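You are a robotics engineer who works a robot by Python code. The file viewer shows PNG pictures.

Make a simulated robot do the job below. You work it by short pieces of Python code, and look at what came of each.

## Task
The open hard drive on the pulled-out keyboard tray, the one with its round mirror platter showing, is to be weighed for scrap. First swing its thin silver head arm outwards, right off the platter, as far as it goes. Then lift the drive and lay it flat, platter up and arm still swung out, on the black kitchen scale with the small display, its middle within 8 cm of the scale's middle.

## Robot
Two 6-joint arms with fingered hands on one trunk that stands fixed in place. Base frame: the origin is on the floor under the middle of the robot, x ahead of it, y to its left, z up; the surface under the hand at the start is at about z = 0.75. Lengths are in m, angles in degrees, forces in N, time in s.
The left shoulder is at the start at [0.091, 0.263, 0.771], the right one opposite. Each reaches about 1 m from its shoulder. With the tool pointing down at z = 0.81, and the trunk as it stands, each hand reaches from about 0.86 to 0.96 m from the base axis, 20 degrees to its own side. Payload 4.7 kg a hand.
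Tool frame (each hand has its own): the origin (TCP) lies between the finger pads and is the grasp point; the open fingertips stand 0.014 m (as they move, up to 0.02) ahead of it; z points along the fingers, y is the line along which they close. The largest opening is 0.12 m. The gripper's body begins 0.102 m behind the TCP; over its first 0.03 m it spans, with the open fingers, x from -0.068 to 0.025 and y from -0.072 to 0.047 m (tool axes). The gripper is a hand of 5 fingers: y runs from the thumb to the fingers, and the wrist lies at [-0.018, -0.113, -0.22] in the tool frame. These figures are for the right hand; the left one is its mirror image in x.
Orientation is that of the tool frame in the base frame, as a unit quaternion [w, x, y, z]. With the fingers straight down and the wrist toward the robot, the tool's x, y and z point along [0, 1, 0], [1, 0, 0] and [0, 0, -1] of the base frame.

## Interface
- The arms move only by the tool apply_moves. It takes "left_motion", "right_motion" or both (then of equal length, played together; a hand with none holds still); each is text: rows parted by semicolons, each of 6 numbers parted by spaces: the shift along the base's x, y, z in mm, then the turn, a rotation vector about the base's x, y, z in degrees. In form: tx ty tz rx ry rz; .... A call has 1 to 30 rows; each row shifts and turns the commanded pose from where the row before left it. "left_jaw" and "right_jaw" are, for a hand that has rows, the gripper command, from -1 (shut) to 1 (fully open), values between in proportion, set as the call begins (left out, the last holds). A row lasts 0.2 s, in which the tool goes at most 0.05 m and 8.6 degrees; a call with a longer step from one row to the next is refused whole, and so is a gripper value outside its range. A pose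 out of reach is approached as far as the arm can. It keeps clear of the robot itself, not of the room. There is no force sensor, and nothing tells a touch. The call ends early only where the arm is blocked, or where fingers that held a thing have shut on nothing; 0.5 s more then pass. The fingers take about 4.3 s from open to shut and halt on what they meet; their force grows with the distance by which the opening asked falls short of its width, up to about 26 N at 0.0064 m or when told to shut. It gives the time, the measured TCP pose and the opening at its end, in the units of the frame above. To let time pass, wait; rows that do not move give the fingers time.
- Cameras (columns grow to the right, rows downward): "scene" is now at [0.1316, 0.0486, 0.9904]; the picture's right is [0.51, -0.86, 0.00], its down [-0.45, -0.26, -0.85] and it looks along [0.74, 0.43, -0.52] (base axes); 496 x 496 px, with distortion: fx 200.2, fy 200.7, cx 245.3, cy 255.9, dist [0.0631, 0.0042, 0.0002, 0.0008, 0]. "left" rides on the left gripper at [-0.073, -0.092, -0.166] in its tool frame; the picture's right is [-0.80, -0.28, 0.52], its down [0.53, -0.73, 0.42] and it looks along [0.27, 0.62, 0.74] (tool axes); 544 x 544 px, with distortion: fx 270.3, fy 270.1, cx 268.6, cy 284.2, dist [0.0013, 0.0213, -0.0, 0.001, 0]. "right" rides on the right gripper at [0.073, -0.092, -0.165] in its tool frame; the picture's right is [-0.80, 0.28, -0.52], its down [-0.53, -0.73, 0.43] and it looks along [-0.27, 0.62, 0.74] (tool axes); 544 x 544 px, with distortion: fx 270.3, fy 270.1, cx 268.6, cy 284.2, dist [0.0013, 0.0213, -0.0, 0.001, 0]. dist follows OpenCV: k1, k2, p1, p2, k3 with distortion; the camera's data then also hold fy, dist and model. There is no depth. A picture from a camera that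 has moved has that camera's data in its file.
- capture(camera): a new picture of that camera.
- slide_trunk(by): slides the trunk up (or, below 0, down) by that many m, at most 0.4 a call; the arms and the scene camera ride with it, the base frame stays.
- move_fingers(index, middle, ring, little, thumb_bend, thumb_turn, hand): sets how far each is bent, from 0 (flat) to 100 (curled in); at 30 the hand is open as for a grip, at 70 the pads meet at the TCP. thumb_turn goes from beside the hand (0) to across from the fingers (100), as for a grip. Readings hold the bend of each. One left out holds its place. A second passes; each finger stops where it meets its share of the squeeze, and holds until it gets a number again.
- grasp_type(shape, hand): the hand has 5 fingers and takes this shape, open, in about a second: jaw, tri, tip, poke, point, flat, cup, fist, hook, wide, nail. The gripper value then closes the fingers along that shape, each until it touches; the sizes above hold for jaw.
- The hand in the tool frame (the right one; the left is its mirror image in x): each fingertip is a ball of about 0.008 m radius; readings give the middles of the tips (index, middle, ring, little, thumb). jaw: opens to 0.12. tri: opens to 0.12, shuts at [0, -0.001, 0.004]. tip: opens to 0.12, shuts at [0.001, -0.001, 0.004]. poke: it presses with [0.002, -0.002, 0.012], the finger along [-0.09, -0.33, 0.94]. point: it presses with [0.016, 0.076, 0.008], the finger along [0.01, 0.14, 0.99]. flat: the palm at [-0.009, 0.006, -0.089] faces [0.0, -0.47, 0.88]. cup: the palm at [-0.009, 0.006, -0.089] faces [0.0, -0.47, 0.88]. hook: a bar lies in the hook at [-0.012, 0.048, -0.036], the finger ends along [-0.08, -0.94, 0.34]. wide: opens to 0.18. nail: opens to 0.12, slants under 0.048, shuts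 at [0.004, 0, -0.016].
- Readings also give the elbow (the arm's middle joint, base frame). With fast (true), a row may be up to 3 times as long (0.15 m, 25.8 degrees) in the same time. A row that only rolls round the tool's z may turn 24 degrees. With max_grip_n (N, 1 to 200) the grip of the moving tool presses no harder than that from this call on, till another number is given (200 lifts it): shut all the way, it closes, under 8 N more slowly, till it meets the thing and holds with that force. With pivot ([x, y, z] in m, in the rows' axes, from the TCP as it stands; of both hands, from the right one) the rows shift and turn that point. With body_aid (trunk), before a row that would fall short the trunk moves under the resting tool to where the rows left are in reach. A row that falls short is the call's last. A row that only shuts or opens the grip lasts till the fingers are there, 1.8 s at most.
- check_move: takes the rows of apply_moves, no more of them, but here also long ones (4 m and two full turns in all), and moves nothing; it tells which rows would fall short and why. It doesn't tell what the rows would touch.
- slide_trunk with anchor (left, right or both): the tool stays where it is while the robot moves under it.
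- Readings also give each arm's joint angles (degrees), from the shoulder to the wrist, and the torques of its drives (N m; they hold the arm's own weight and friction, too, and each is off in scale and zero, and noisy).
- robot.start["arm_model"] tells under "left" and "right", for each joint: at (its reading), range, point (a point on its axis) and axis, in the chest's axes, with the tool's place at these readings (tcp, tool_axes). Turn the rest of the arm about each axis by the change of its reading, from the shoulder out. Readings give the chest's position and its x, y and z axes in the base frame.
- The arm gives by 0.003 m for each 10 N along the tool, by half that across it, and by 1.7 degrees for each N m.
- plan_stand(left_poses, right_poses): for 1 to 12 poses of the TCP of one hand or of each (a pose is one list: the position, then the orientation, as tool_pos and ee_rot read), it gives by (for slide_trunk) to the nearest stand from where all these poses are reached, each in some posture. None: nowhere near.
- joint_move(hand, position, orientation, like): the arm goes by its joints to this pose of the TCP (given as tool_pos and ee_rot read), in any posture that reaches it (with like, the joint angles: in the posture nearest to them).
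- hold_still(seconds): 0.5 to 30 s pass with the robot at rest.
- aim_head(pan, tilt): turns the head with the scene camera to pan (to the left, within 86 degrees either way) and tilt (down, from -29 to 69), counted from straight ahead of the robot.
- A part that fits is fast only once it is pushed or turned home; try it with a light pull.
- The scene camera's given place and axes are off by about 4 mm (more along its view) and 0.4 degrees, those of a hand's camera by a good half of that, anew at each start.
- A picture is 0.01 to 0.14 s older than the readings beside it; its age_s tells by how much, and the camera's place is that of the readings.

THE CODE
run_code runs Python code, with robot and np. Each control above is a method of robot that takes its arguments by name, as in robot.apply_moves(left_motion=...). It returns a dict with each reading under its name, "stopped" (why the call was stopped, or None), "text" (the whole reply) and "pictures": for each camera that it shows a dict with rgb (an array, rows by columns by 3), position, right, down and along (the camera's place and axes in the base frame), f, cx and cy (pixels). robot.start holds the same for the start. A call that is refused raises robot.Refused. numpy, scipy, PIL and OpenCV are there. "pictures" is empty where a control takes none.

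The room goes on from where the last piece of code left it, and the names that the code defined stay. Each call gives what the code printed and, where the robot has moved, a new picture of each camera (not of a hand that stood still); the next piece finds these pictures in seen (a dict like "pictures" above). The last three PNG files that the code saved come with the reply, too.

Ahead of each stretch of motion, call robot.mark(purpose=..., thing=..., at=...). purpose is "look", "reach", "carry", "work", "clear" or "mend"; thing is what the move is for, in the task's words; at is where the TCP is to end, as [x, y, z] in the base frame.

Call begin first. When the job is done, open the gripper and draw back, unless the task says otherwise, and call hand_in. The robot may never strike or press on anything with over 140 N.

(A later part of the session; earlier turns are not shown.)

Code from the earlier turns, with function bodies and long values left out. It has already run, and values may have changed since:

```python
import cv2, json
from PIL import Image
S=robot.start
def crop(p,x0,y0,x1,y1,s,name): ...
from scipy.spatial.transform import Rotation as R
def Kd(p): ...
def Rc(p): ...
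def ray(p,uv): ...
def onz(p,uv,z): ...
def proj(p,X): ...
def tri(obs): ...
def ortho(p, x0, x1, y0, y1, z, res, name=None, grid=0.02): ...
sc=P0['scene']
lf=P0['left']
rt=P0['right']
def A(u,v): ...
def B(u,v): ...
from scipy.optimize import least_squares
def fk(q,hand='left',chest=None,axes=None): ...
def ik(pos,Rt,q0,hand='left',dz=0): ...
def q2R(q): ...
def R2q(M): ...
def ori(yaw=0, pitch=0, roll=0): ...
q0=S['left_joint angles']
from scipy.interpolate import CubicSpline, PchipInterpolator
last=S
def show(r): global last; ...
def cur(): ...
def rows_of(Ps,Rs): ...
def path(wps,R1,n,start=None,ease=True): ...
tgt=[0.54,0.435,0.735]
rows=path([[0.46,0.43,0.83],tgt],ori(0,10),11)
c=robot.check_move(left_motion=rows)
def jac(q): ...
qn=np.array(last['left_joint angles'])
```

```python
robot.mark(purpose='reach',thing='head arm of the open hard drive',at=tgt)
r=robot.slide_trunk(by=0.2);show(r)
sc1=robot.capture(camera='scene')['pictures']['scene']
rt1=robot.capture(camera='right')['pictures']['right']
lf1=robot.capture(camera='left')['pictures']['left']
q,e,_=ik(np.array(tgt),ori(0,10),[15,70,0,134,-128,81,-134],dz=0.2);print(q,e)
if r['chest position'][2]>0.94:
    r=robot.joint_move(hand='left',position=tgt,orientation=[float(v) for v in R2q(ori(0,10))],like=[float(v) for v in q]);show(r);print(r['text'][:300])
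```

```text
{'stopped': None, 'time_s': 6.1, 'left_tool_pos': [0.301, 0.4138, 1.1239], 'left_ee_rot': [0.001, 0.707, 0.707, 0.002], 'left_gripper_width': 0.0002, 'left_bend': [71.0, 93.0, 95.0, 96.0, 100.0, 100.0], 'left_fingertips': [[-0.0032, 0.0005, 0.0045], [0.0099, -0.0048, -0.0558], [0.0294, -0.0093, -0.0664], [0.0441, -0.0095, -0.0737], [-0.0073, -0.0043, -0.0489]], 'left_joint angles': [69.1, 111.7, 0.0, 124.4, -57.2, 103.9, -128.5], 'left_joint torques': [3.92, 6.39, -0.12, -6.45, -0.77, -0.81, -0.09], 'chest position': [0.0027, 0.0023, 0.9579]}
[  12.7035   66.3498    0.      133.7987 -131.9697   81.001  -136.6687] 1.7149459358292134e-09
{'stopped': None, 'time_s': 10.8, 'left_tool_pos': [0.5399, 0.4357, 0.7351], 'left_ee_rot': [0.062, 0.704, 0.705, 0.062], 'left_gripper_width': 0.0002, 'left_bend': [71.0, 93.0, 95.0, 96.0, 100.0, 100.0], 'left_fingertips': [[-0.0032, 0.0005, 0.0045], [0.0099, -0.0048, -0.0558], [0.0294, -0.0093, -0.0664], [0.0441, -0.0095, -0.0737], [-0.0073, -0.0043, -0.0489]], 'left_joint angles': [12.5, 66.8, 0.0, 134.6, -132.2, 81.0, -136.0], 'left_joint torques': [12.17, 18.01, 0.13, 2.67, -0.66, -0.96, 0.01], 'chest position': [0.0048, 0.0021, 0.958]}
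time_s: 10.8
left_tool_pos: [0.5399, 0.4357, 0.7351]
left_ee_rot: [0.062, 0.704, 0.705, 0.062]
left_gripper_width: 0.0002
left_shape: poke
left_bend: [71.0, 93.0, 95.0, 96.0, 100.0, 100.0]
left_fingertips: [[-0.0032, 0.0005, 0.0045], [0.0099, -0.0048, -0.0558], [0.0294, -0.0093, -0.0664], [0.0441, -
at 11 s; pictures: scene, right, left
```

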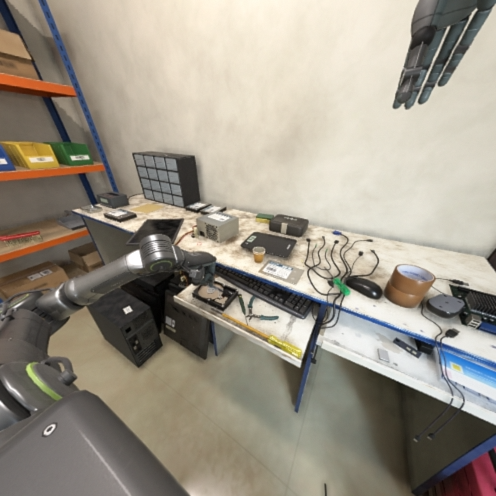

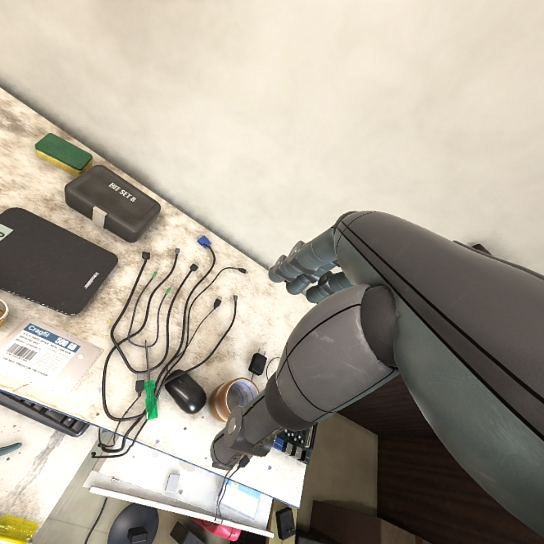

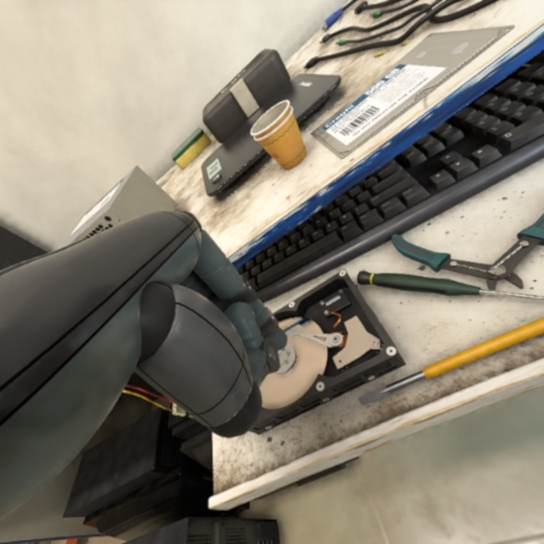

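```python
lf2=seen['left'];sc2=seen['scene'];rt2=seen['right']
print({a:b for a,b in lf2.items() if a!='rgb'})
crop(lf2,250,260,410,440,6,'a.png')
ortho(lf2,0.48,0.66,0.34,0.53,0.686,0.0002,'b.png',grid=0.01)
crop(sc2,175,245,255,320,12,'c.png')
```

```text
{'position': array([0.4209, 0.3614, 0.8818]), 'right': array([-0.1825, -0.8032, -0.567 ]), 'down': array([-0.6489,  0.5316, -0.5443]), 'along': array([ 0.7387,  0.2687, -0.6183]), 'f': 270.3, 'cx': 268.6, 'cy': 284.2, 'fy': 270.1, 'dist': array([ 0.0013,  0.0213, -0.    ,  0.001 ,  0.    ]), 'model': 'radial', 'age_s': 0.046}
at 11 s; pictures: a.png, b.png, c.png
```

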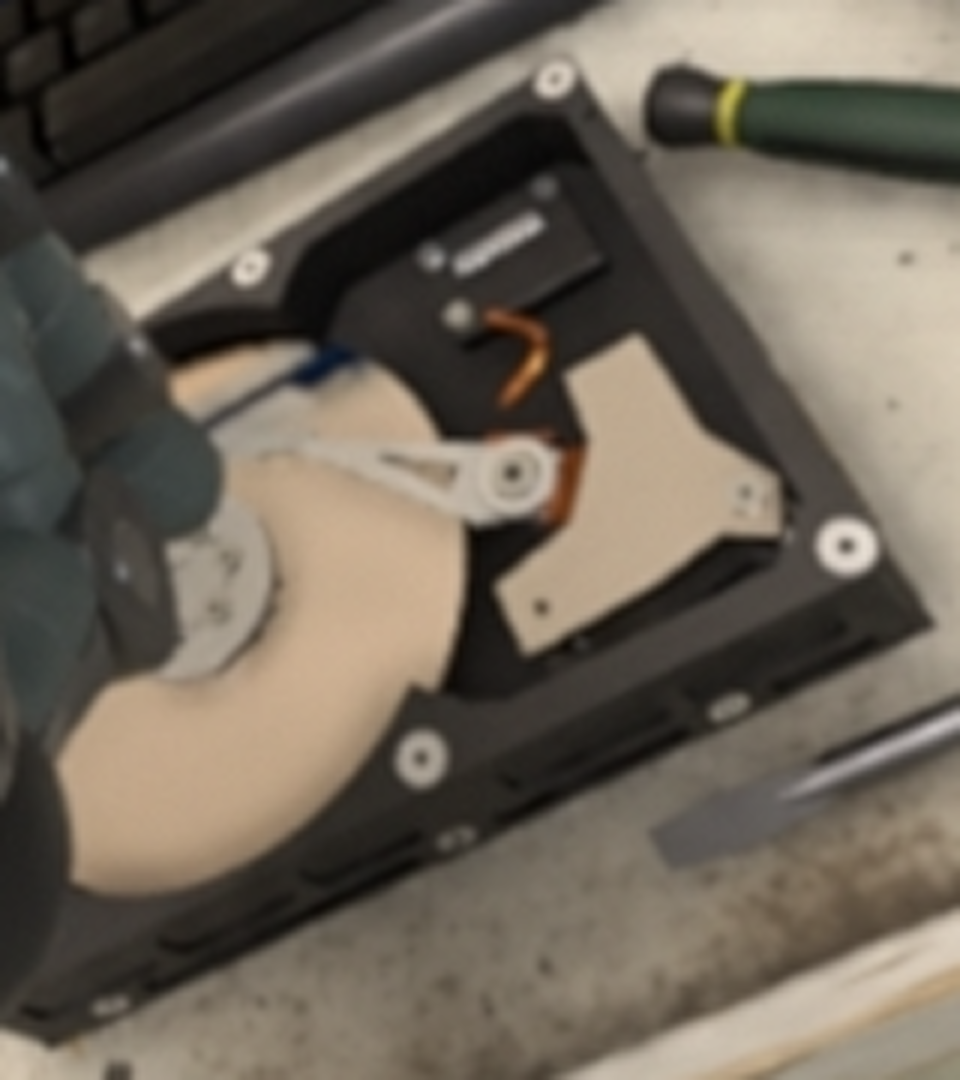

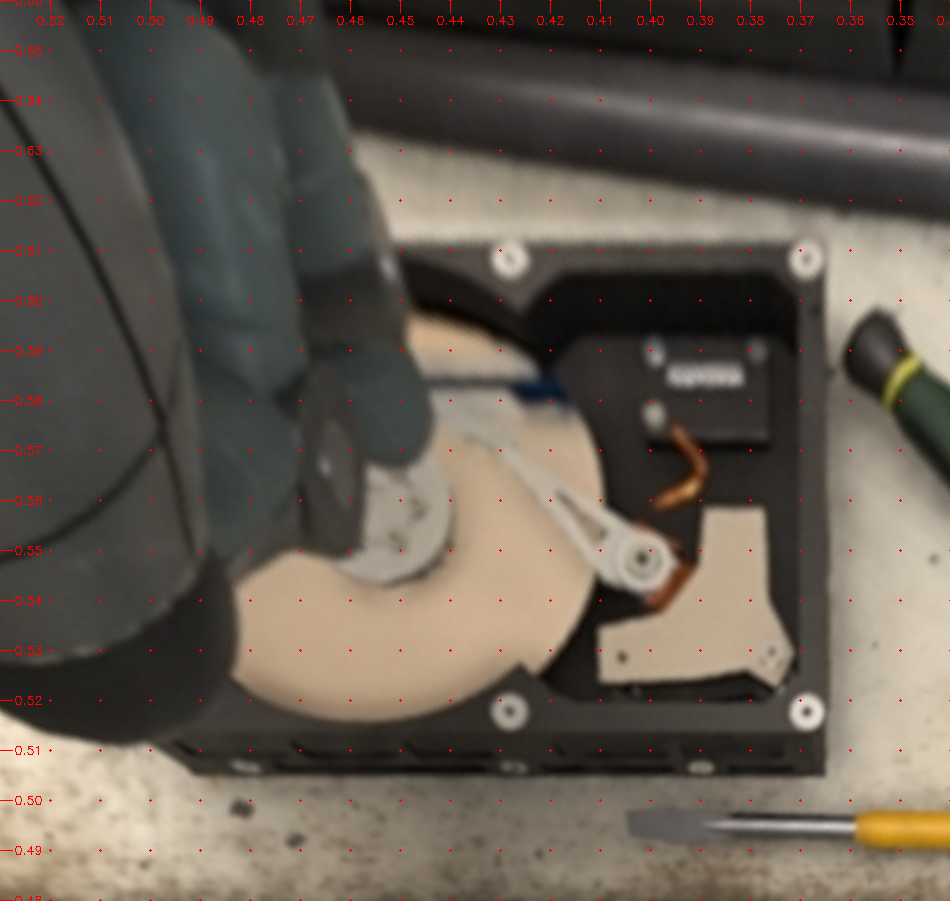

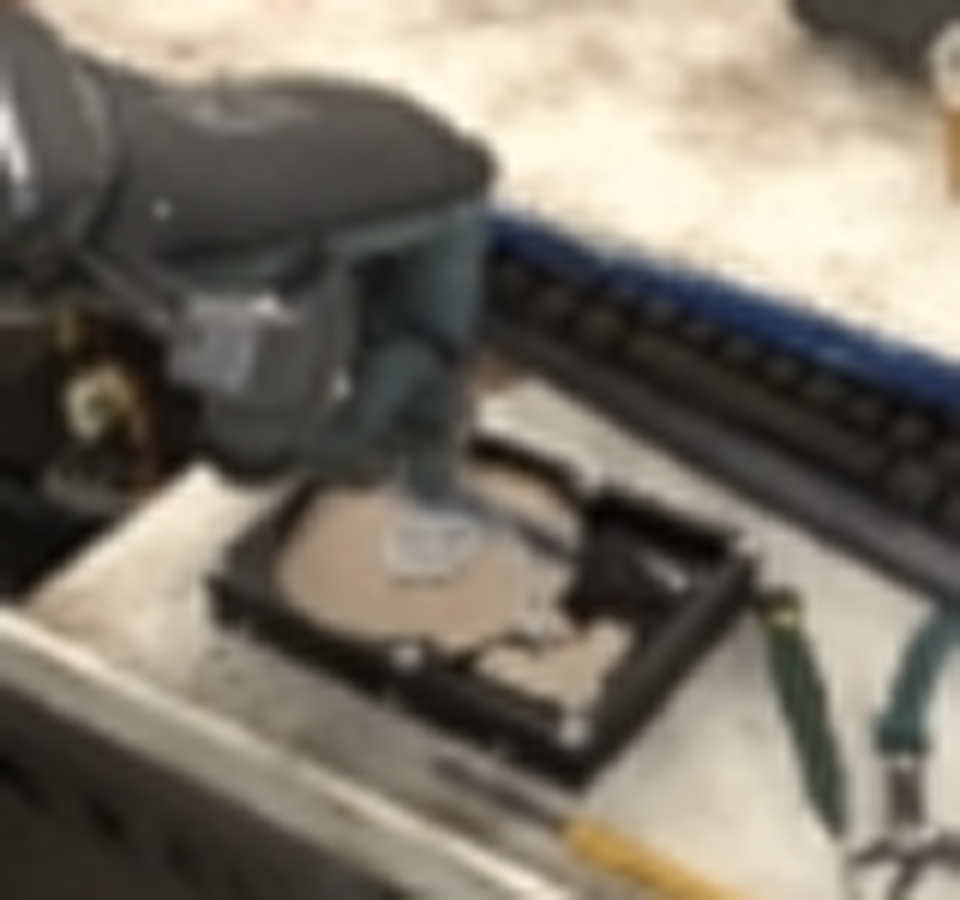

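```python
def blob(p,X,rad=3,dark=False):
    uv=proj(p,X)[0] if len(X)==3 else np.array(X,float)
    g=p['rgb'].astype(float).mean(2)
    for _ in range(6):
        pa=cv2.getRectSubPix(g.astype(np.float32),(2*rad+1,2*rad+1),(float(uv[0]),float(uv[1])))
        if dark: pa=-pa
        yy,xx=np.mgrid[-rad:rad+1,-rad:rad+1];w=np.clip(pa-np.median(pa),0,None)*np.exp(-(xx**2+yy**2)/(2*(rad*.6)**2))
        uv=uv+np.array([(w*xx).sum(),(w*yy).sum()])/w.sum()
    return uv
feat={'nr':[.5177,.3688,.686],'nm':[.5177,.428,.686],'fr':[.608,.369,.686],'fm':[.608,.428,.686],'piv':[.5485,.4017,.686]}
obs={}
for k,X in feat.items():
    o=[(lf2,blob(lf2,X,7 if k[0]=='n' else 4)),(lf,blob(lf,X,3)),(lf1,blob(lf1,X,2))]
    obs[k]=o;print(k,[u for _,u in o],tri(o),tri(o[:2]))
p0,R0=cur();tip=p0+R0@np.array(last['left_fingertips'][0]);print(tip)
im=cv2.resize(lf2['rgb'][300:380,240:350],None,fx=9,fy=9,interpolation=cv2.INTER_CUBIC)
u=(proj(lf2,tip)[0]-[240,300]+.5)*9-.5;rr=.008/np.linalg.norm(tip-lf2['position'])*270*9
im=np.clip((im.astype(float))*1.15,0,255).astype(np.uint8)
cv2.circle(im,tuple(int(v) for v in u),int(rr),(255,0,0),1);Image.fromarray(im).save('a.png')
ims=[ortho(p,0.47,0.66,0.34,0.53,0.683,0.0004,grid=0.02) for p in (lf,lf1,lf2,sc1)]
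Image.fromarray(np.vstack([np.hstack(ims[:2]),np.hstack(ims[2:])])).save('b.png')
o=ortho(lf2,0.49,0.63,0.35,0.52,0.683,0.00018,grid=0.01)
Image.fromarray((255*(o/255.)**0.5).astype(np.uint8)).save('c.png')
```

```text
nr [array([390.9685, 350.4275]), array([325.8012, 262.0507]), array([356.7733, 302.91  ])] (array([0.5228, 0.3671, 0.6781]), [array([ 1.1, -2.4]), array([-0.8,  0.6]), array([0.3, 0.3])]) (array([0.52  , 0.3668, 0.6817]), [array([ 2.2, -1.4]), array([-0.8,  0.6])])
nm [array([319.6456, 385.7877]), array([297.4771, 279.9352]), array([334.4343, 315.8205])] (array([0.5192, 0.4279, 0.6849]), [array([ 0.4, -1.3]), array([-0.6,  0.1]), array([0.4, 0.4])]) (array([0.5162, 0.4266, 0.6886]), [array([1. , 0.1]), array([-0.4, -0. ])])
fr [array([342.3901, 272.2246]), array([311.0726, 229.8095]), array([339.5865, 274.4881])] (array([0.631 , 0.3645, 0.6615]), [array([ 4. , -1.7]), array([-2.8,  1.6]), array([ 0.7, -0.5])]) (array([0.8867, 0.3737, 0.3986]), [array([ 1.2, -1.7]), array([-0.8,  1.2])])
fm [array([290.8525, 303.1796]), array([280.4843, 247.2177]), array([317.8502, 285.3172])] (array([0.6327, 0.4332, 0.6668]), [array([ 0.2, -3.4]), array([0.3, 0.6]), array([-0.3,  0.9])]) (array([0.604 , 0.4262, 0.6946]), [array([-1.4, -1.3]), array([0.7, 0.6])])
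piv [array([329.9597, 337.9577]), array([300.6639, 262.8645]), array([335.6159, 300.9145])] (array([0.5643, 0.4098, 0.6669]), [array([-0.2, -0.4]), array([-0.1,  0.2]), array([0.2, 0. ])]) (array([0.5606, 0.4087, 0.6716]), [array([ 0., -0.]), array([-0.,  0.])])
[0.5412 0.4325 0.7308]
at 11 s; pictures: a.png, b.png, c.png
```

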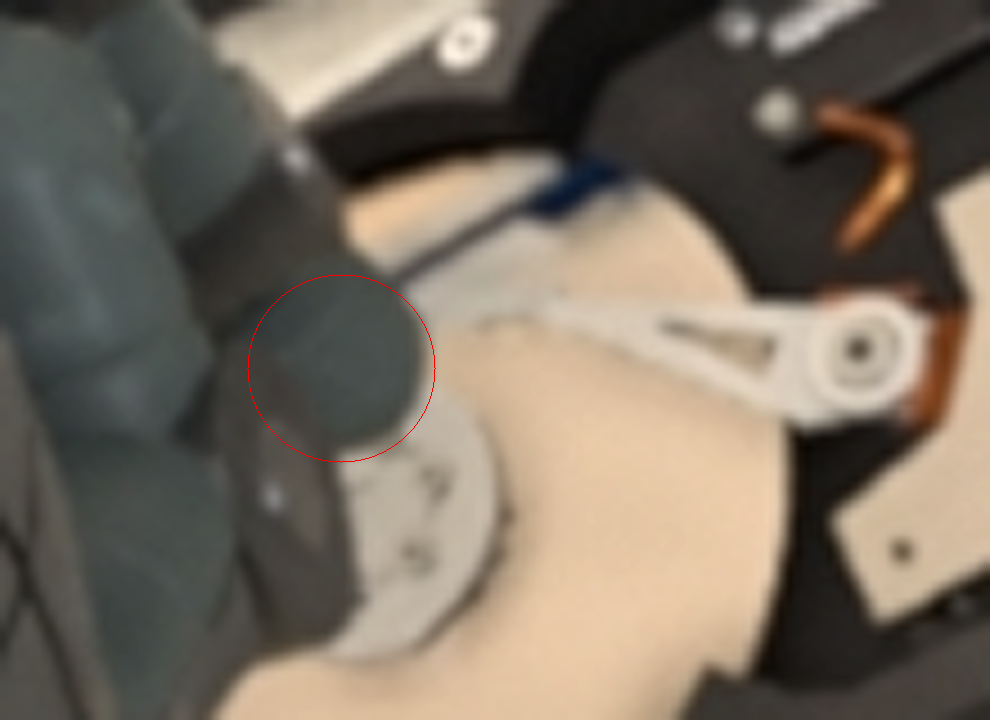

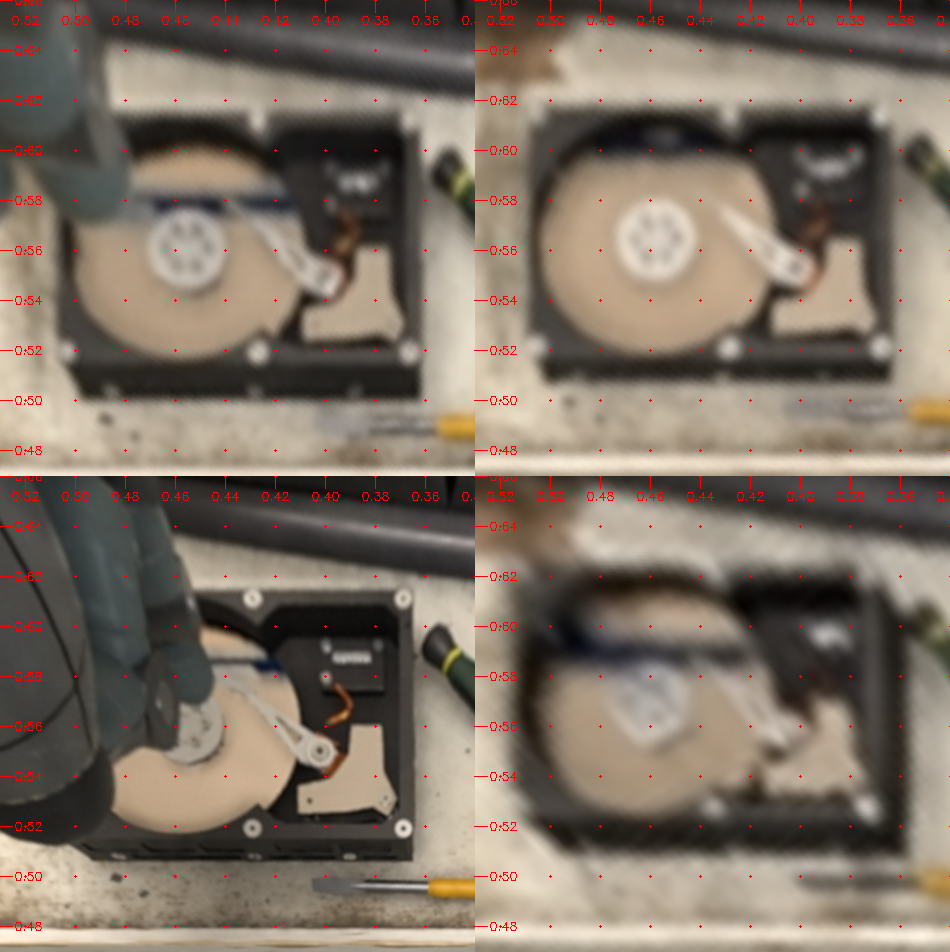

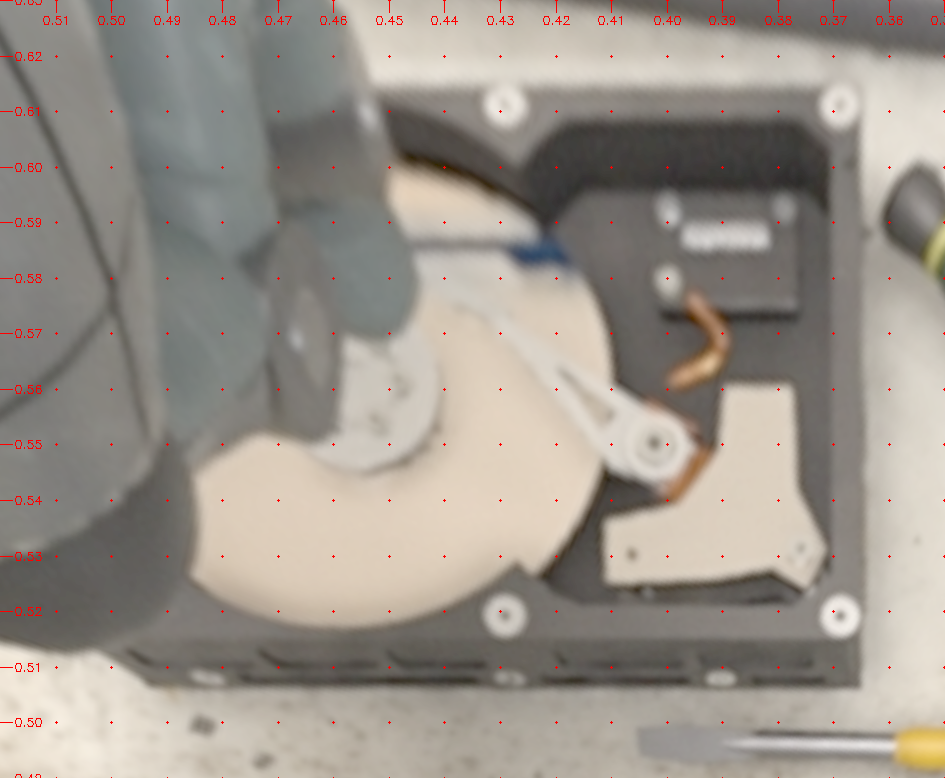

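```python
V={'lf':lf,'lf1':lf1,'lf2':lf2,'rt':rt,'rt1':rt1,'sc':sc,'sc1':sc1}
def match(X,half,ref,others,srch=0.012,res=0.0004):
    X=np.array(X,float)
    def pat(p,h):
        im=ortho(p,X[0]-h-res/2,X[0]+h,X[1]-h-res/2,X[1]+h,X[2],res,grid=None).astype(np.float32);return im
    def gsd(p): return np.linalg.norm(X-p['position'])/p['f']
    out={ref:proj(V[ref],X)[0]};sco={}
    for o in others:
        sg=0.9*np.sqrt(max(gsd(V[o])**2-gsd(V[ref])**2,1e-8))/res
        m=20
        T=cv2.GaussianBlur(pat(V[ref],half+m*res),(0,0),sg)[m:-m,m:-m];I=pat(V[o],half+srch)
        c=cv2.matchTemplate(I,T,cv2.TM_CCOEFF_NORMED);i,j=np.unravel_index(c.argmax(),c.shape)
        if 0<i<c.shape[0]-1 and 0<j<c.shape[1]-1 and c.max()>0.75:
            di=.5*(c[i-1,j]-c[i+1,j])/(c[i-1,j]-2*c[i,j]+c[i+1,j]);dj=.5*(c[i,j-1]-c[i,j+1])/(c[i,j-1]-2*c[i,j]+c[i,j+1])
            d=np.array([srch-(i+di)*res,srch-(j+dj)*res,0]);out[o]=proj(V[o],X+d)[0];sco[o]=(round(float(c.max()),2),(d[:2]*1000).round(1).tolist())
    return out,sco
F={'label':([.725,.25,.752],.052,'rt1',['lf','lf1','lf2','sc','sc1']),
'labelL':([.73,.28,.752],.028,'rt1',['lf','lf1','lf2']),
'labelR':([.745,.195,.752],.036,'rt',['rt1','lf','lf1','lf2','sc','sc1']),
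'logo':([.877,.27,.773],.028,'rt',['rt1','lf','lf1','sc1']),
'cab1':([.79,.15,.754],.04,'rt',['rt1','lf','lf1','sc','sc1']),
'cab2':([.93,.15,.754],.048,'rt',['rt1','lf','lf1','sc','sc1']),
'cab3':([.70,.11,.754],.036,'rt',['rt1','lf','lf1','sc','sc1']),
'disp':([.858,.443,.773],.04,'lf1',['lf','lf2','sc1']),
'nr':([.5193,.3688,.683],.008,'lf2',['lf','lf1','sc','sc1']),
'nm':([.5193,.429,.683],.008,'lf2',['lf','lf1','sc1']),
'fr':([.611,.369,.683],.008,'lf2',['lf','lf1','sc1']),
'fm':([.611,.429,.683],.008,'lf2',['lf','lf1','sc1']),
'mag':([.543,.386,.68],.02,'lf2',['lf','lf1','sc1']),
'piv':([.553,.403,.68],.012,'lf2',['lf','lf1']),
'hub':([.566,.458,.68],.016,'lf1',['lf','sc1']),
'conn':([.602,.391,.666],.012,'lf2',['lf','lf1','sc1']),
'plier':([.548,.272,.663],.028,'lf2',['lf','lf1','sc','sc1']),
'spot':([.509,.498,.657],.008,'lf2',['lf','lf1']),
'sd':([.50,.355,.66],.012,'lf2',['lf','lf1','sc1']),
}
OB={}
for k,(X,h,ref,oth) in F.items():
    OB[k],s=match(X,h,ref,oth);print(k,s)
def adj(p,d):
    q=dict(p);M=Rc(p);q['position']=p['position']+M@d[:3];M=M@R.from_rotvec(d[3:]).as_matrix()
    q['right'],q['down'],q['along']=M.T;return q
def BA():
    ks=[k for k in OB if len(OB[k])>1];vs=list(V);cam={'l':0,'r':1,'s':2}
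    def unpack(x): return x[:18].reshape(3,6),x[18:18+6*len(vs)].reshape(-1,6),x[18+6*len(vs):].reshape(-1,3)
    sm=np.array([[.0018]*3+[np.radians(.2)]*3]*2+[[.003,.003,.005]+[np.radians(.35)]*3]);sv=np.array([.0004]*3+[np.radians(.06)]*3)
    def f(x):
        m,pv,Xs=unpack(x);r=[(m/sm).ravel(),(pv/sv).ravel()]
        for i,v in enumerate(vs):
            p=adj(V[v],m[cam[v[0]]]+pv[i]);ii=[j for j,k in enumerate(ks) if v in OB[k]]
            r.append(((proj(p,Xs[ii])-np.array([OB[ks[j]][v] for j in ii]))/0.25).ravel())
        return np.concatenate(r)
    x0=np.r_[np.zeros(18+6*len(vs)),np.array([F[k][0] for k in ks]).ravel()]
    r=least_squares(f,x0,loss='soft_l1',f_scale=2,x_scale=0.001);m,pv,Xs=unpack(r.x);sd=unpack(np.sqrt(np.diag(np.linalg.inv(r.jac.T@r.jac))))[2]
    print(r.cost,len(r.fun));print(m[:,:3]*1000,np.degrees(m[:,3:]))
    for k,X,s in zip(ks,Xs,sd):print(k,X,s)
    return m,{v:adj(V[v],m[cam[v[0]]]+pv[i]) for i,v in enumerate(vs)},dict(zip(ks,Xs))
mount,VA,XS=BA()
```

```text
label {}
labelL {'lf': (0.76, [5.3, -4.3]), 'lf1': (0.87, [5.5, -3.1]), 'lf2': (0.78, [4.2, -1.3])}
labelR {'rt1': (0.9, [-1.2, -1.0]), 'lf': (0.82, [3.5, -5.1]), 'lf1': (0.83, [4.0, -3.7])}
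logo {'rt1': (0.96, [0.1, -0.7]), 'lf': (0.78, [-2.9, -2.1]), 'lf1': (0.82, [1.6, -0.8]), 'sc1': (0.93, [9.0, 3.7])}
cab1 {'rt1': (0.96, [-1.3, -0.8]), 'lf': (0.84, [2.3, -4.9]), 'lf1': (0.94, [3.7, -3.6]), 'sc1': (0.91, [11.3, 1.9])}
cab2 {'rt1': (0.96, [-1.1, -1.3]), 'lf': (0.94, [0.2, -5.6]), 'lf1': (0.96, [2.5, -4.4])}
cab3 {'rt1': (0.95, [-1.1, -0.5]), 'lf': (0.96, [0.0, -4.1]), 'lf1': (0.98, [1.7, -3.3]), 'sc': (0.97, [7.2, 0.9]), 'sc1': (0.97, [7.3, 2.0])}
disp {'lf': (0.99, [-4.1, -1.9]), 'sc1': (0.98, [10.5, 6.4])}
nr {'lf': (0.98, [-0.2, -2.5]), 'lf1': (0.97, [1.9, -1.3]), 'sc1': (0.8, [-0.1, -11.1])}
nm {'lf': (0.93, [0.1, -2.1]), 'lf1': (0.91, [2.2, -0.4]), 'sc1': (0.86, [7.8, 5.7])}
fr {'lf': (0.99, [1.3, -2.8]), 'lf1': (0.94, [2.6, -1.1]), 'sc1': (0.93, [6.3, -5.9])}
fm {'lf': (0.99, [0.7, -2.1]), 'lf1': (0.99, [3.0, -0.7]), 'sc1': (0.98, [10.3, 5.6])}
mag {'lf': (0.98, [0.1, -2.7]), 'lf1': (0.97, [2.4, -1.6]), 'sc1': (0.94, [8.9, 4.7])}
piv {'lf': (0.96, [-0.5, -2.4]), 'lf1': (0.96, [2.7, -1.3])}
hub {'lf': (0.79, [-3.8, -1.9])}
conn {'lf': (0.96, [1.4, -2.6]), 'lf1': (0.95, [2.1, -1.5]), 'sc1': (0.91, [11.2, 7.6])}
plier {}
spot {'lf': (0.88, [1.8, -1.7]), 'lf1': (0.89, [3.5, -0.4])}
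sd {'lf': (0.93, [1.4, -2.4]), 'lf1': (0.84, [2.9, -1.5]), 'sc1': (0.75, [10.9, 1.2])}
51.920237275270004 194
[[ 0.0572 -0.1506  0.6646]
 [ 0.3257 -0.0022  0.3086]
 [-1.5412 -0.0249 -3.2409]] [[-0.2885 -0.0781 -0.1174]
 [ 0.0642  0.0352  0.1052]
 [-0.4798 -0.0108 -0.0175]]
labelL [0.7322 0.2805 0.752 ] [0.0016 0.0015 0.0016]
labelR [0.746  0.1947 0.7518] [0.0016 0.0015 0.0018]
logo [0.882  0.2718 0.7668] [0.0019 0.0017 0.0019]
cab1 [0.7913 0.1498 0.7527] [0.0017 0.0016 0.0019]
cab2 [0.9329 0.1494 0.7507] [0.0021 0.0017 0.002 ]
cab3 [0.701  0.1097 0.7519] [0.0016 0.0015 0.0018]
disp [0.8597 0.4469 0.7679] [0.0033 0.0018 0.0025]
nr [0.5293 0.37   0.6626] [0.0023 0.0015 0.0038]
nm [0.5203 0.4303 0.68  ] [0.0018 0.0016 0.0024]
fr [0.6227 0.3702 0.6697] [0.0027 0.0015 0.0029]
fm [0.6122 0.4304 0.6808] [0.0024 0.0017 0.0025]
mag [0.5435 0.3866 0.6785] [0.002  0.0015 0.0027]
piv [0.5574 0.4049 0.6724] [0.0026 0.0016 0.0036]
hub [0.5689 0.4618 0.6696] [0.0032 0.0018 0.0041]
conn [0.5989 0.3912 0.6691] [0.0023 0.0016 0.0027]
spot [0.5089 0.4988 0.6561] [0.0018 0.0017 0.0022]
sd [0.5003 0.3553 0.6594] [0.0017 0.0015 0.0022]
at 11 s; pictures: none, as the robot has not moved
```

```python
V0=dict(V);V=VA
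for k in XS:
    if k not in('nr','fr'): F[k]=(XS[k],)+F[k][1:]
F['nr']=(np.array([.5203,.3695,.6805]),)+F['nr'][1:];F['fr']=(np.array([.6122,.3695,.6805]),)+F['fr'][1:]
F['plier']=([.553,.27,.658],)+F['plier'][1:]
F['nl']=(np.array([.5203,.507,.6805]),.008,'lf',['lf1'])
F['nm']=F['nm'][:3]+(['lf','lf1','sc','sc1'],);F['mag']=F['mag'][:3]+(['lf','lf1','sc','sc1'],)
for k,(X,h,ref,oth) in F.items():
    OB[k],s=match(X,h,ref,oth,srch=0.004);print(k,s)
V=V0
mount,VA,XS=BA()
L2=VA['lf2']
def C(u,v): return np.array([250+(u+.5)/6-.5,260+(v+.5)/6-.5])
for z in [.679,.681,.683]:
    print(z,'top NR',onz(L2,C(897,562),z),'top FR',onz(L2,C(565,52),z))
for z in [.653,.655,.657]:
    print(z,'bot NR',onz(L2,C(936,625),z),'bot NL',onz(L2,C(48,1048),z))
pl=[C(*u) for u in [(175,368),(230,346),(290,341),(370,360),(415,398),(436,435),(466,540),(462,600),(443,680)]]
for z in [.668,.67,.672,.674,.676,.678]:
    P=np.array([onz(L2,u,z)[:2] for u in pl]);r=least_squares(lambda c:np.linalg.norm(P-c[:2],axis=1)-c[2],[.56,.46,.047]);r2=least_squares(lambda c:np.linalg.norm(P-c[:2],axis=1)-.0475,[.56,.46]);print(z,r.x,r2.x)
g=lambda o:(255*(o/255.)**0.6).astype(np.uint8)
Image.fromarray(g(ortho(VA['lf1'],0.49,0.64,0.35,0.53,0.681,0.00018,grid=0.01))).save('a.png')
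Image.fromarray(g(ortho(L2,0.49,0.64,0.35,0.53,0.675,0.00018,grid=0.01))).save('b.png')
```

```text
label {}
labelL {'lf': (0.76, [0.1, -0.6]), 'lf1': (0.87, [0.0, -0.7]), 'lf2': (0.78, [-0.1, -0.0])}
labelR {'rt1': (0.9, [0.0, -0.1]), 'lf': (0.81, [-0.1, -0.0]), 'lf1': (0.83, [0.0, 0.0]), 'sc': (0.75, [1.2, 0.1]), 'sc1': (0.76, [0.2, 0.0])}
logo {'rt1': (0.95, [0.2, -0.4]), 'lf': (0.77, [0.4, -0.0]), 'lf1': (0.8, [0.1, 0.4]), 'sc1': (0.93, [0.5, 1.0])}
cab1 {'rt1': (0.96, [-0.2, -0.1]), 'lf': (0.85, [0.1, 0.1]), 'lf1': (0.94, [0.8, 0.2]), 'sc': (0.82, [2.4, -0.7]), 'sc1': (0.91, [-0.0, -0.3])}
cab2 {'rt1': (0.96, [-0.7, -0.4]), 'lf': (0.94, [0.1, -0.4]), 'lf1': (0.96, [-0.2, -0.4]), 'sc': (0.9, [2.5, -0.5]), 'sc1': (0.91, [0.6, -0.1])}
cab3 {'rt1': (0.95, [0.0, 0.3]), 'lf': (0.96, [0.4, 0.4]), 'lf1': (0.98, [0.4, -0.0]), 'sc': (0.97, [1.0, 0.7]), 'sc1': (0.97, [-0.6, 1.0])}
disp {'lf': (0.99, [0.1, -0.0]), 'lf2': (0.95, [0.1, -0.1]), 'sc1': (0.98, [2.1, 0.4])}
nr {'lf': (0.98, [-1.0, -0.1]), 'lf1': (0.97, [-0.4, 0.2])}
nm {'lf': (0.94, [-0.6, -0.1]), 'lf1': (0.92, [-0.2, 0.5]), 'sc': (0.89, [-1.0, 1.0]), 'sc1': (0.87, [-0.1, 2.4])}
fr {'lf': (0.99, [-0.3, -0.2]), 'lf1': (0.95, [-0.4, 0.4])}
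fm {'lf': (0.99, [-0.9, 0.2]), 'lf1': (0.99, [-0.0, 0.4]), 'sc1': (0.98, [0.7, 1.2])}
mag {'lf': (0.98, [-1.1, -0.3]), 'lf1': (0.97, [-0.0, -0.2]), 'sc': (0.88, [-0.8, 0.0]), 'sc1': (0.94, [0.1, 1.0])}
piv {'lf': (0.97, [-0.6, -0.3]), 'lf1': (0.97, [-0.3, -0.6])}
hub {'lf': (0.8, [0.0, 0.0])}
conn {'lf': (0.96, [-0.4, 0.0]), 'lf1': (0.95, [0.4, 0.1]), 'sc1': (0.91, [1.4, 0.9])}
plier {}
spot {'lf': (0.89, [0.5, 0.4]), 'lf1': (0.9, [1.1, 0.6])}
sd {'lf': (0.93, [0.2, -0.2]), 'lf1': (0.84, [0.7, 0.1]), 'sc1': (0.76, [2.1, -2.8])}
nl {'lf1': (0.99, [0.4, 0.3])}
23.25816963212206 210
[[-0.4409 -0.0395  0.0599]
 [-0.025   0.142   0.592 ]
 [-0.0683  0.2315 -2.4553]] [[-0.2885 -0.0591 -0.0823]
 [ 0.072   0.0286  0.0962]
 [-0.4967 -0.1087 -0.1191]]
labelL [0.7319 0.2804 0.7523] [0.0016 0.0015 0.0016]
labelR [0.7457 0.1947 0.752 ] [0.0016 0.0015 0.0017]
logo [0.8817 0.2718 0.7671] [0.0019 0.0017 0.0018]
cab1 [0.791  0.1499 0.7532] [0.0017 0.0016 0.0018]
cab2 [0.9317 0.1492 0.7516] [0.002  0.0017 0.002 ]
cab3 [0.7009 0.1101 0.7523] [0.0016 0.0015 0.0017]
disp [0.8596 0.4468 0.7682] [0.0022 0.0017 0.0019]
nr [0.5213 0.3699 0.678 ] [0.002  0.0015 0.0029]
nm [0.5203 0.431  0.6794] [0.0017 0.0016 0.0021]
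fr [0.6104 0.3696 0.6823] [0.0031 0.0015 0.0034]
fm [0.6127 0.431  0.6801] [0.0023 0.0016 0.0025]
mag [0.544  0.387  0.6772] [0.0017 0.0015 0.0021]
piv [0.5565 0.4049 0.6734] [0.0026 0.0016 0.0035]
hub [0.5679 0.4618 0.671 ] [0.0032 0.0018 0.0041]
conn [0.5998 0.3917 0.6679] [0.0023 0.0016 0.0026]
spot [0.5085 0.4991 0.6568] [0.0017 0.0017 0.0022]
sd [0.5002 0.3554 0.6591] [0.0016 0.0015 0.0022]
nl [0.5207 0.5077 0.6802] [0.0029 0.0021 0.004 ]
0.679 top NR [0.5162 0.3655 0.679 ] top FR [0.6183 0.3662 0.679 ]
0.681 top NR [0.5152 0.3655 0.681 ] top FR [0.6164 0.3662 0.681 ]
0.683 top NR [0.5143 0.3654 0.683 ] top FR [0.6144 0.3661 0.683 ]
0.653 bot NR [0.5185 0.3662 0.653 ] bot NL [0.5186 0.5142 0.653 ]
0.655 bot NR [0.5177 0.3662 0.655 ] bot NL [0.5177 0.5129 0.655 ]
0.657 bot NR [0.5168 0.3661 0.657 ] bot NL [0.5169 0.5115 0.657 ]
0.668 [0.5679 0.4594 0.0453] [0.567 0.462]
0.67 [0.5665 0.4585 0.0449] [0.5654 0.4616]
0.672 [0.5651 0.4576 0.0445] [0.5639 0.4612]
0.674 [0.5638 0.4567 0.044 ] [0.5624 0.4607]
0.676 [0.5624 0.4558 0.0436] [0.5608 0.4603]
0.678 [0.561  0.4549 0.0432] [0.5593 0.4599]
at 11 s; pictures: a.png, b.png
```

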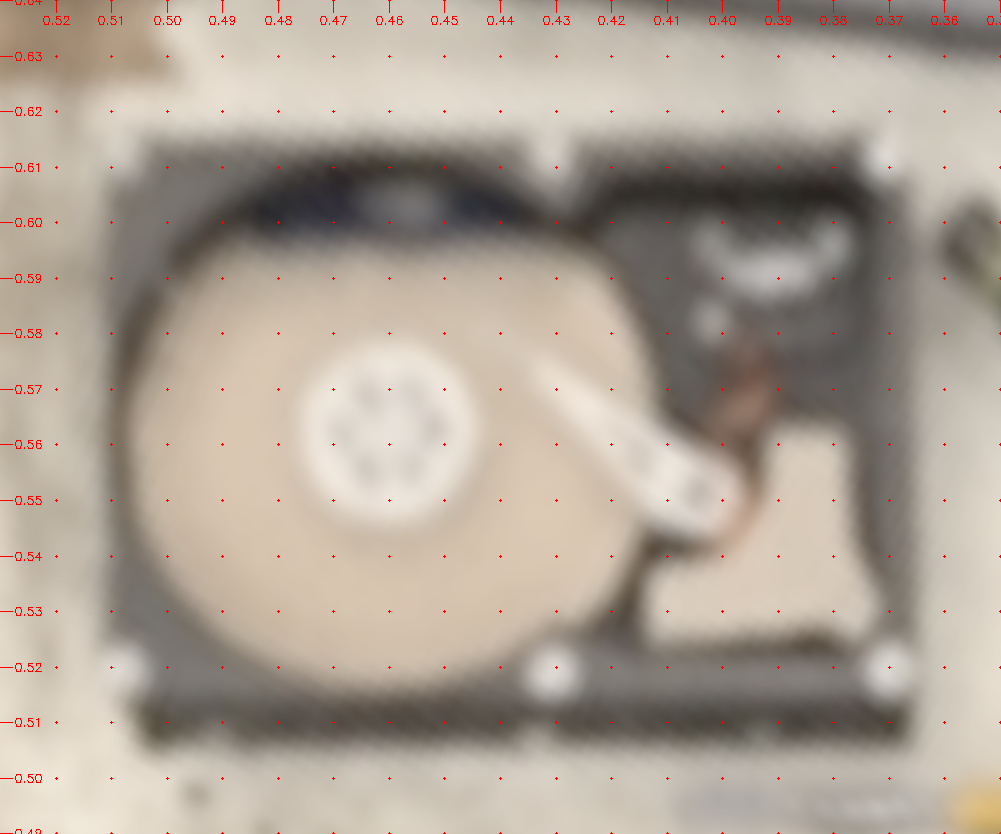

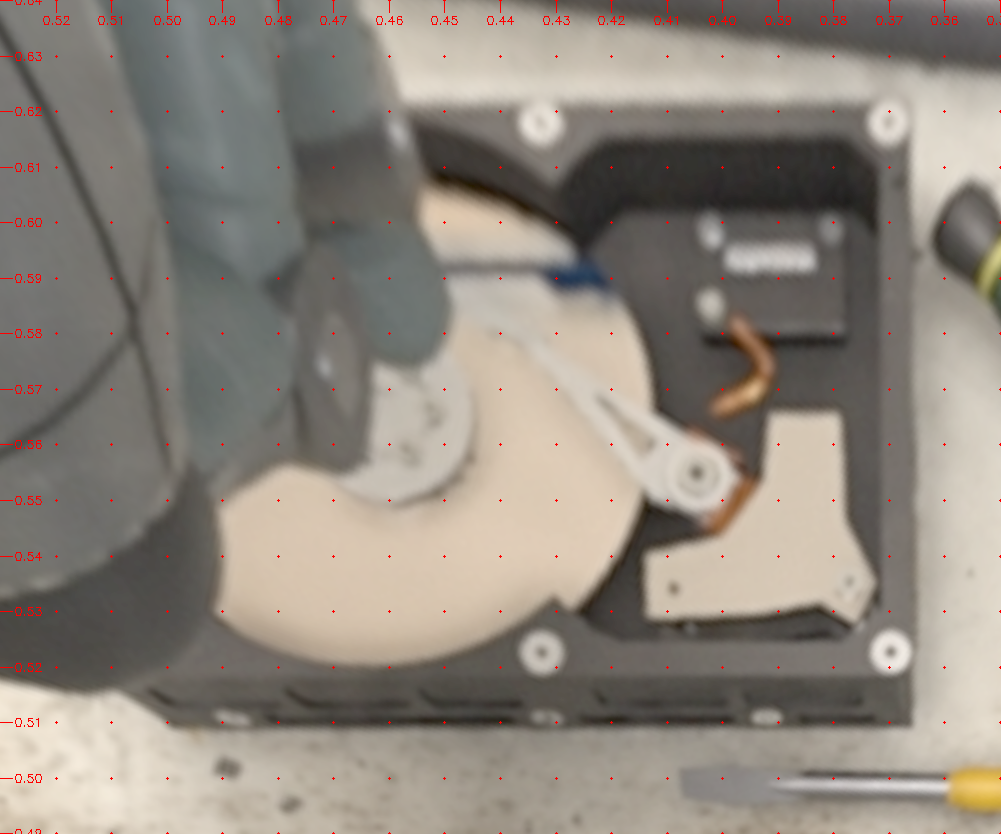

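```python
Rp=ori(0,10);tipT=np.array(last['left_fingertips'][0])
PIV=np.array([0.555,0.4045])
def tcp_for(th,r,z): return np.array([PIV[0]+r*np.cos(np.radians(th)),PIV[1]+r*np.sin(np.radians(th)),z])-Rp@tipT
def tipnow():
    p,M=cur();return p+M@np.array(last['left_fingertips'][0])
t=tcp_for(82,0.028,0.681)
robot.mark(purpose='reach',thing='head arm of the open hard drive',at=t.tolist())
rows=path([t+[-0.002,0,0.02],t],Rp,8)
r=robot.apply_moves(left_motion=rows);show(r);print(t,tipnow())
def look(name='a.png',z=0.674):
    p=robot.capture(camera='left')['pictures']['left'];pa=adj(p,mount[0])
    o=g(ortho(pa,0.50,0.63,0.355,0.49,z,0.00015,grid=0.01));Image.fromarray(o).save(name);return p
lf3=look();crop(lf3,220,220,400,420,5,'b.png')
```

```text
{'stopped': None, 'time_s': 12.8, 'left_tool_pos': [0.5571, 0.4345, 0.684], 'left_ee_rot': [0.062, 0.704, 0.705, 0.062], 'left_gripper_width': 0.0002, 'left_bend': [71.0, 93.0, 95.0, 96.0, 100.0, 100.0], 'left_fingertips': [[-0.0032, 0.0005, 0.0045], [0.0099, -0.0048, -0.0558], [0.0294, -0.0093, -0.0664], [0.0441, -0.0095, -0.0737], [-0.0073, -0.0043, -0.0489]], 'left_joint angles': [10.5, 56.9, 0.0, 130.5, -139.1, 81.0, -143.9], 'left_joint torques': [11.85, 16.42, 0.08, 4.22, -0.66, -1.06, -0.04], 'chest position': [0.0049, 0.0021, 0.958]}
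[0.5576 0.4354 0.6853] [0.5584 0.4313 0.6797]
at 13 s; pictures: scene, left, a.png, b.png
```

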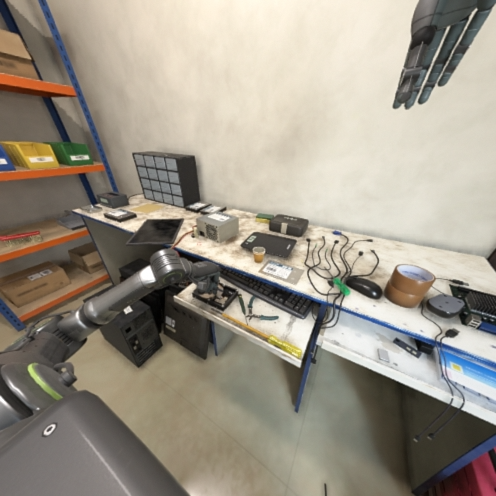

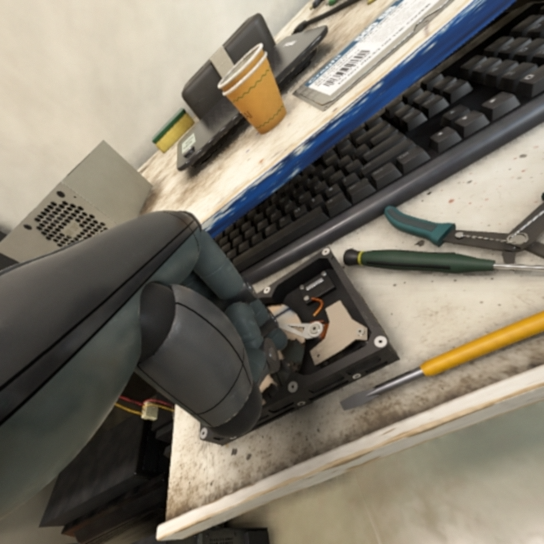

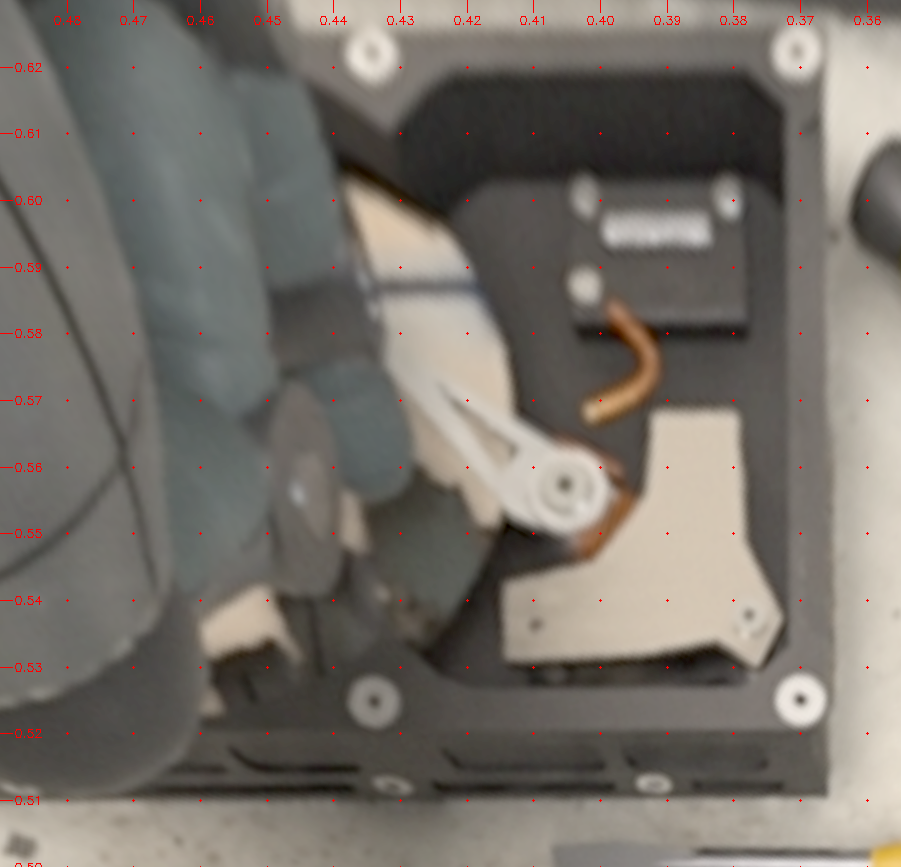

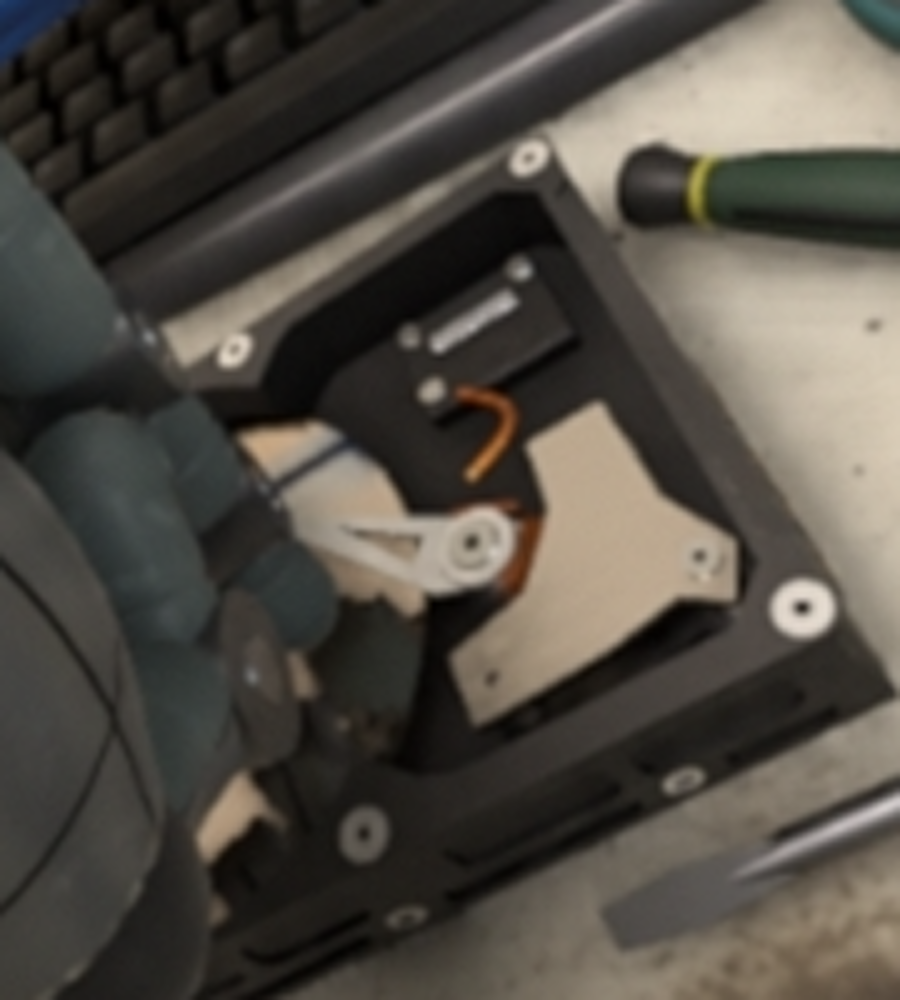

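```python
V0['lf3']=lf3;VA['lf3']=adj(lf3,mount[0]);V=VA
for k in ['nr','nm','fr','fm','mag','piv','conn','spot','sd']:
    o,s=match(*F[k][:3],['lf3'],srch=0.004);OB[k].update({kk:v for kk,v in o.items() if kk=='lf3'});print(k,s)
    if 'lf3' in o:
        # keep the same physical point as before
        d=onz(VA['lf2'],OB[k]['lf2'],F[k][0][2])-np.array(F[k][0]);OB[k]['lf3']=proj(VA['lf3'],onz(VA['lf3'],o['lf3'],F[k][0][2])+d)[0]
V=V0
mount,VA,XS=BA()
def avg(n=4):
    ps=[robot.capture(camera='left')['pictures']['left'] for _ in range(n)];p=dict(ps[0]);p['rgb']=np.mean([q['rgb'] for q in ps],0).round().astype(np.uint8);return p
pav=avg()
s=14;x0,y0=255,310
im=cv2.resize(pav['rgb'][y0:y0+70,x0:x0+70],None,fx=s,fy=s,interpolation=cv2.INTER_CUBIC)
im=(255*np.clip(im/150.,0,1)**0.8).astype(np.uint8);Image.fromarray(im).save('a.png')
tp=tipnow();L3=VA['lf3']
for zz,col in [(None,(255,0,0)),(0.671,(0,255,0)),(0.669,(0,0,255))]:
    X=tp.copy()
    if zz: X[2]=2*zz-X[2]
    u=(proj(L3,X)[0]-[x0,y0]+.5)*s-.5;rr=.0075/np.linalg.norm(X-L3['position'])*270*s
    cv2.circle(im,tuple(int(v) for v in u),int(rr),col,1)
Image.fromarray(im).save('b.png')
```

```text
nr {'lf3': (0.98, [1.5, 0.1])}
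nm {'lf3': (0.79, [1.5, 0.3])}
fr {'lf3': (0.91, [0.8, 0.5])}
fm {'lf3': (0.99, [1.6, 0.4])}
mag {'lf3': (0.98, [1.4, 0.2])}
piv {'lf3': (0.98, [1.7, 0.6])}
conn {'lf3': (0.97, [1.9, 0.3])}
spot {'lf3': (0.99, [1.2, 0.4])}
sd {'lf3': (0.98, [1.5, 0.1])}
29.022759799546083 234
[[-0.3244  0.2645  0.038 ]
 [ 0.2771 -0.1649  0.372 ]
 [-0.0045  0.3245 -2.3788]] [[-0.2085 -0.1095 -0.084 ]
 [ 0.1028  0.0399  0.1121]
 [-0.4318 -0.0978 -0.1446]]
labelL [0.7324 0.2805 0.7529] [0.0016 0.0015 0.0015]
labelR [0.7462 0.1948 0.7526] [0.0016 0.0015 0.0017]
logo [0.8821 0.2718 0.768 ] [0.0018 0.0016 0.0017]
cab1 [0.7914 0.15   0.7539] [0.0016 0.0015 0.0017]
cab2 [0.932  0.1493 0.7526] [0.002  0.0017 0.0019]
cab3 [0.7014 0.1102 0.7528] [0.0015 0.0015 0.0017]
disp [0.8601 0.4469 0.7692] [0.0022 0.0017 0.0017]
nr [0.5218 0.37   0.6786] [0.002  0.0015 0.0029]
nm [0.5211 0.4311 0.6796] [0.0016 0.0015 0.0019]
fr [0.6145 0.3701 0.6787] [0.0024 0.0015 0.0024]
fm [0.6133 0.4311 0.6806] [0.002  0.0015 0.002 ]
mag [0.5446 0.3871 0.6776] [0.0017 0.0015 0.0019]
piv [0.5563 0.4049 0.675 ] [0.0021 0.0015 0.0026]
hub [0.5688 0.4621 0.6711] [0.0031 0.0018 0.004 ]
conn [0.5999 0.3917 0.669 ] [0.0021 0.0015 0.0022]
spot [0.5093 0.4995 0.6563] [0.0016 0.0017 0.0019]
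sd [0.5008 0.3556 0.6594] [0.0016 0.0015 0.0021]
nl [0.5215 0.508  0.6802] [0.0029 0.002  0.004 ]
at 13 s; pictures: a.png, b.png
```

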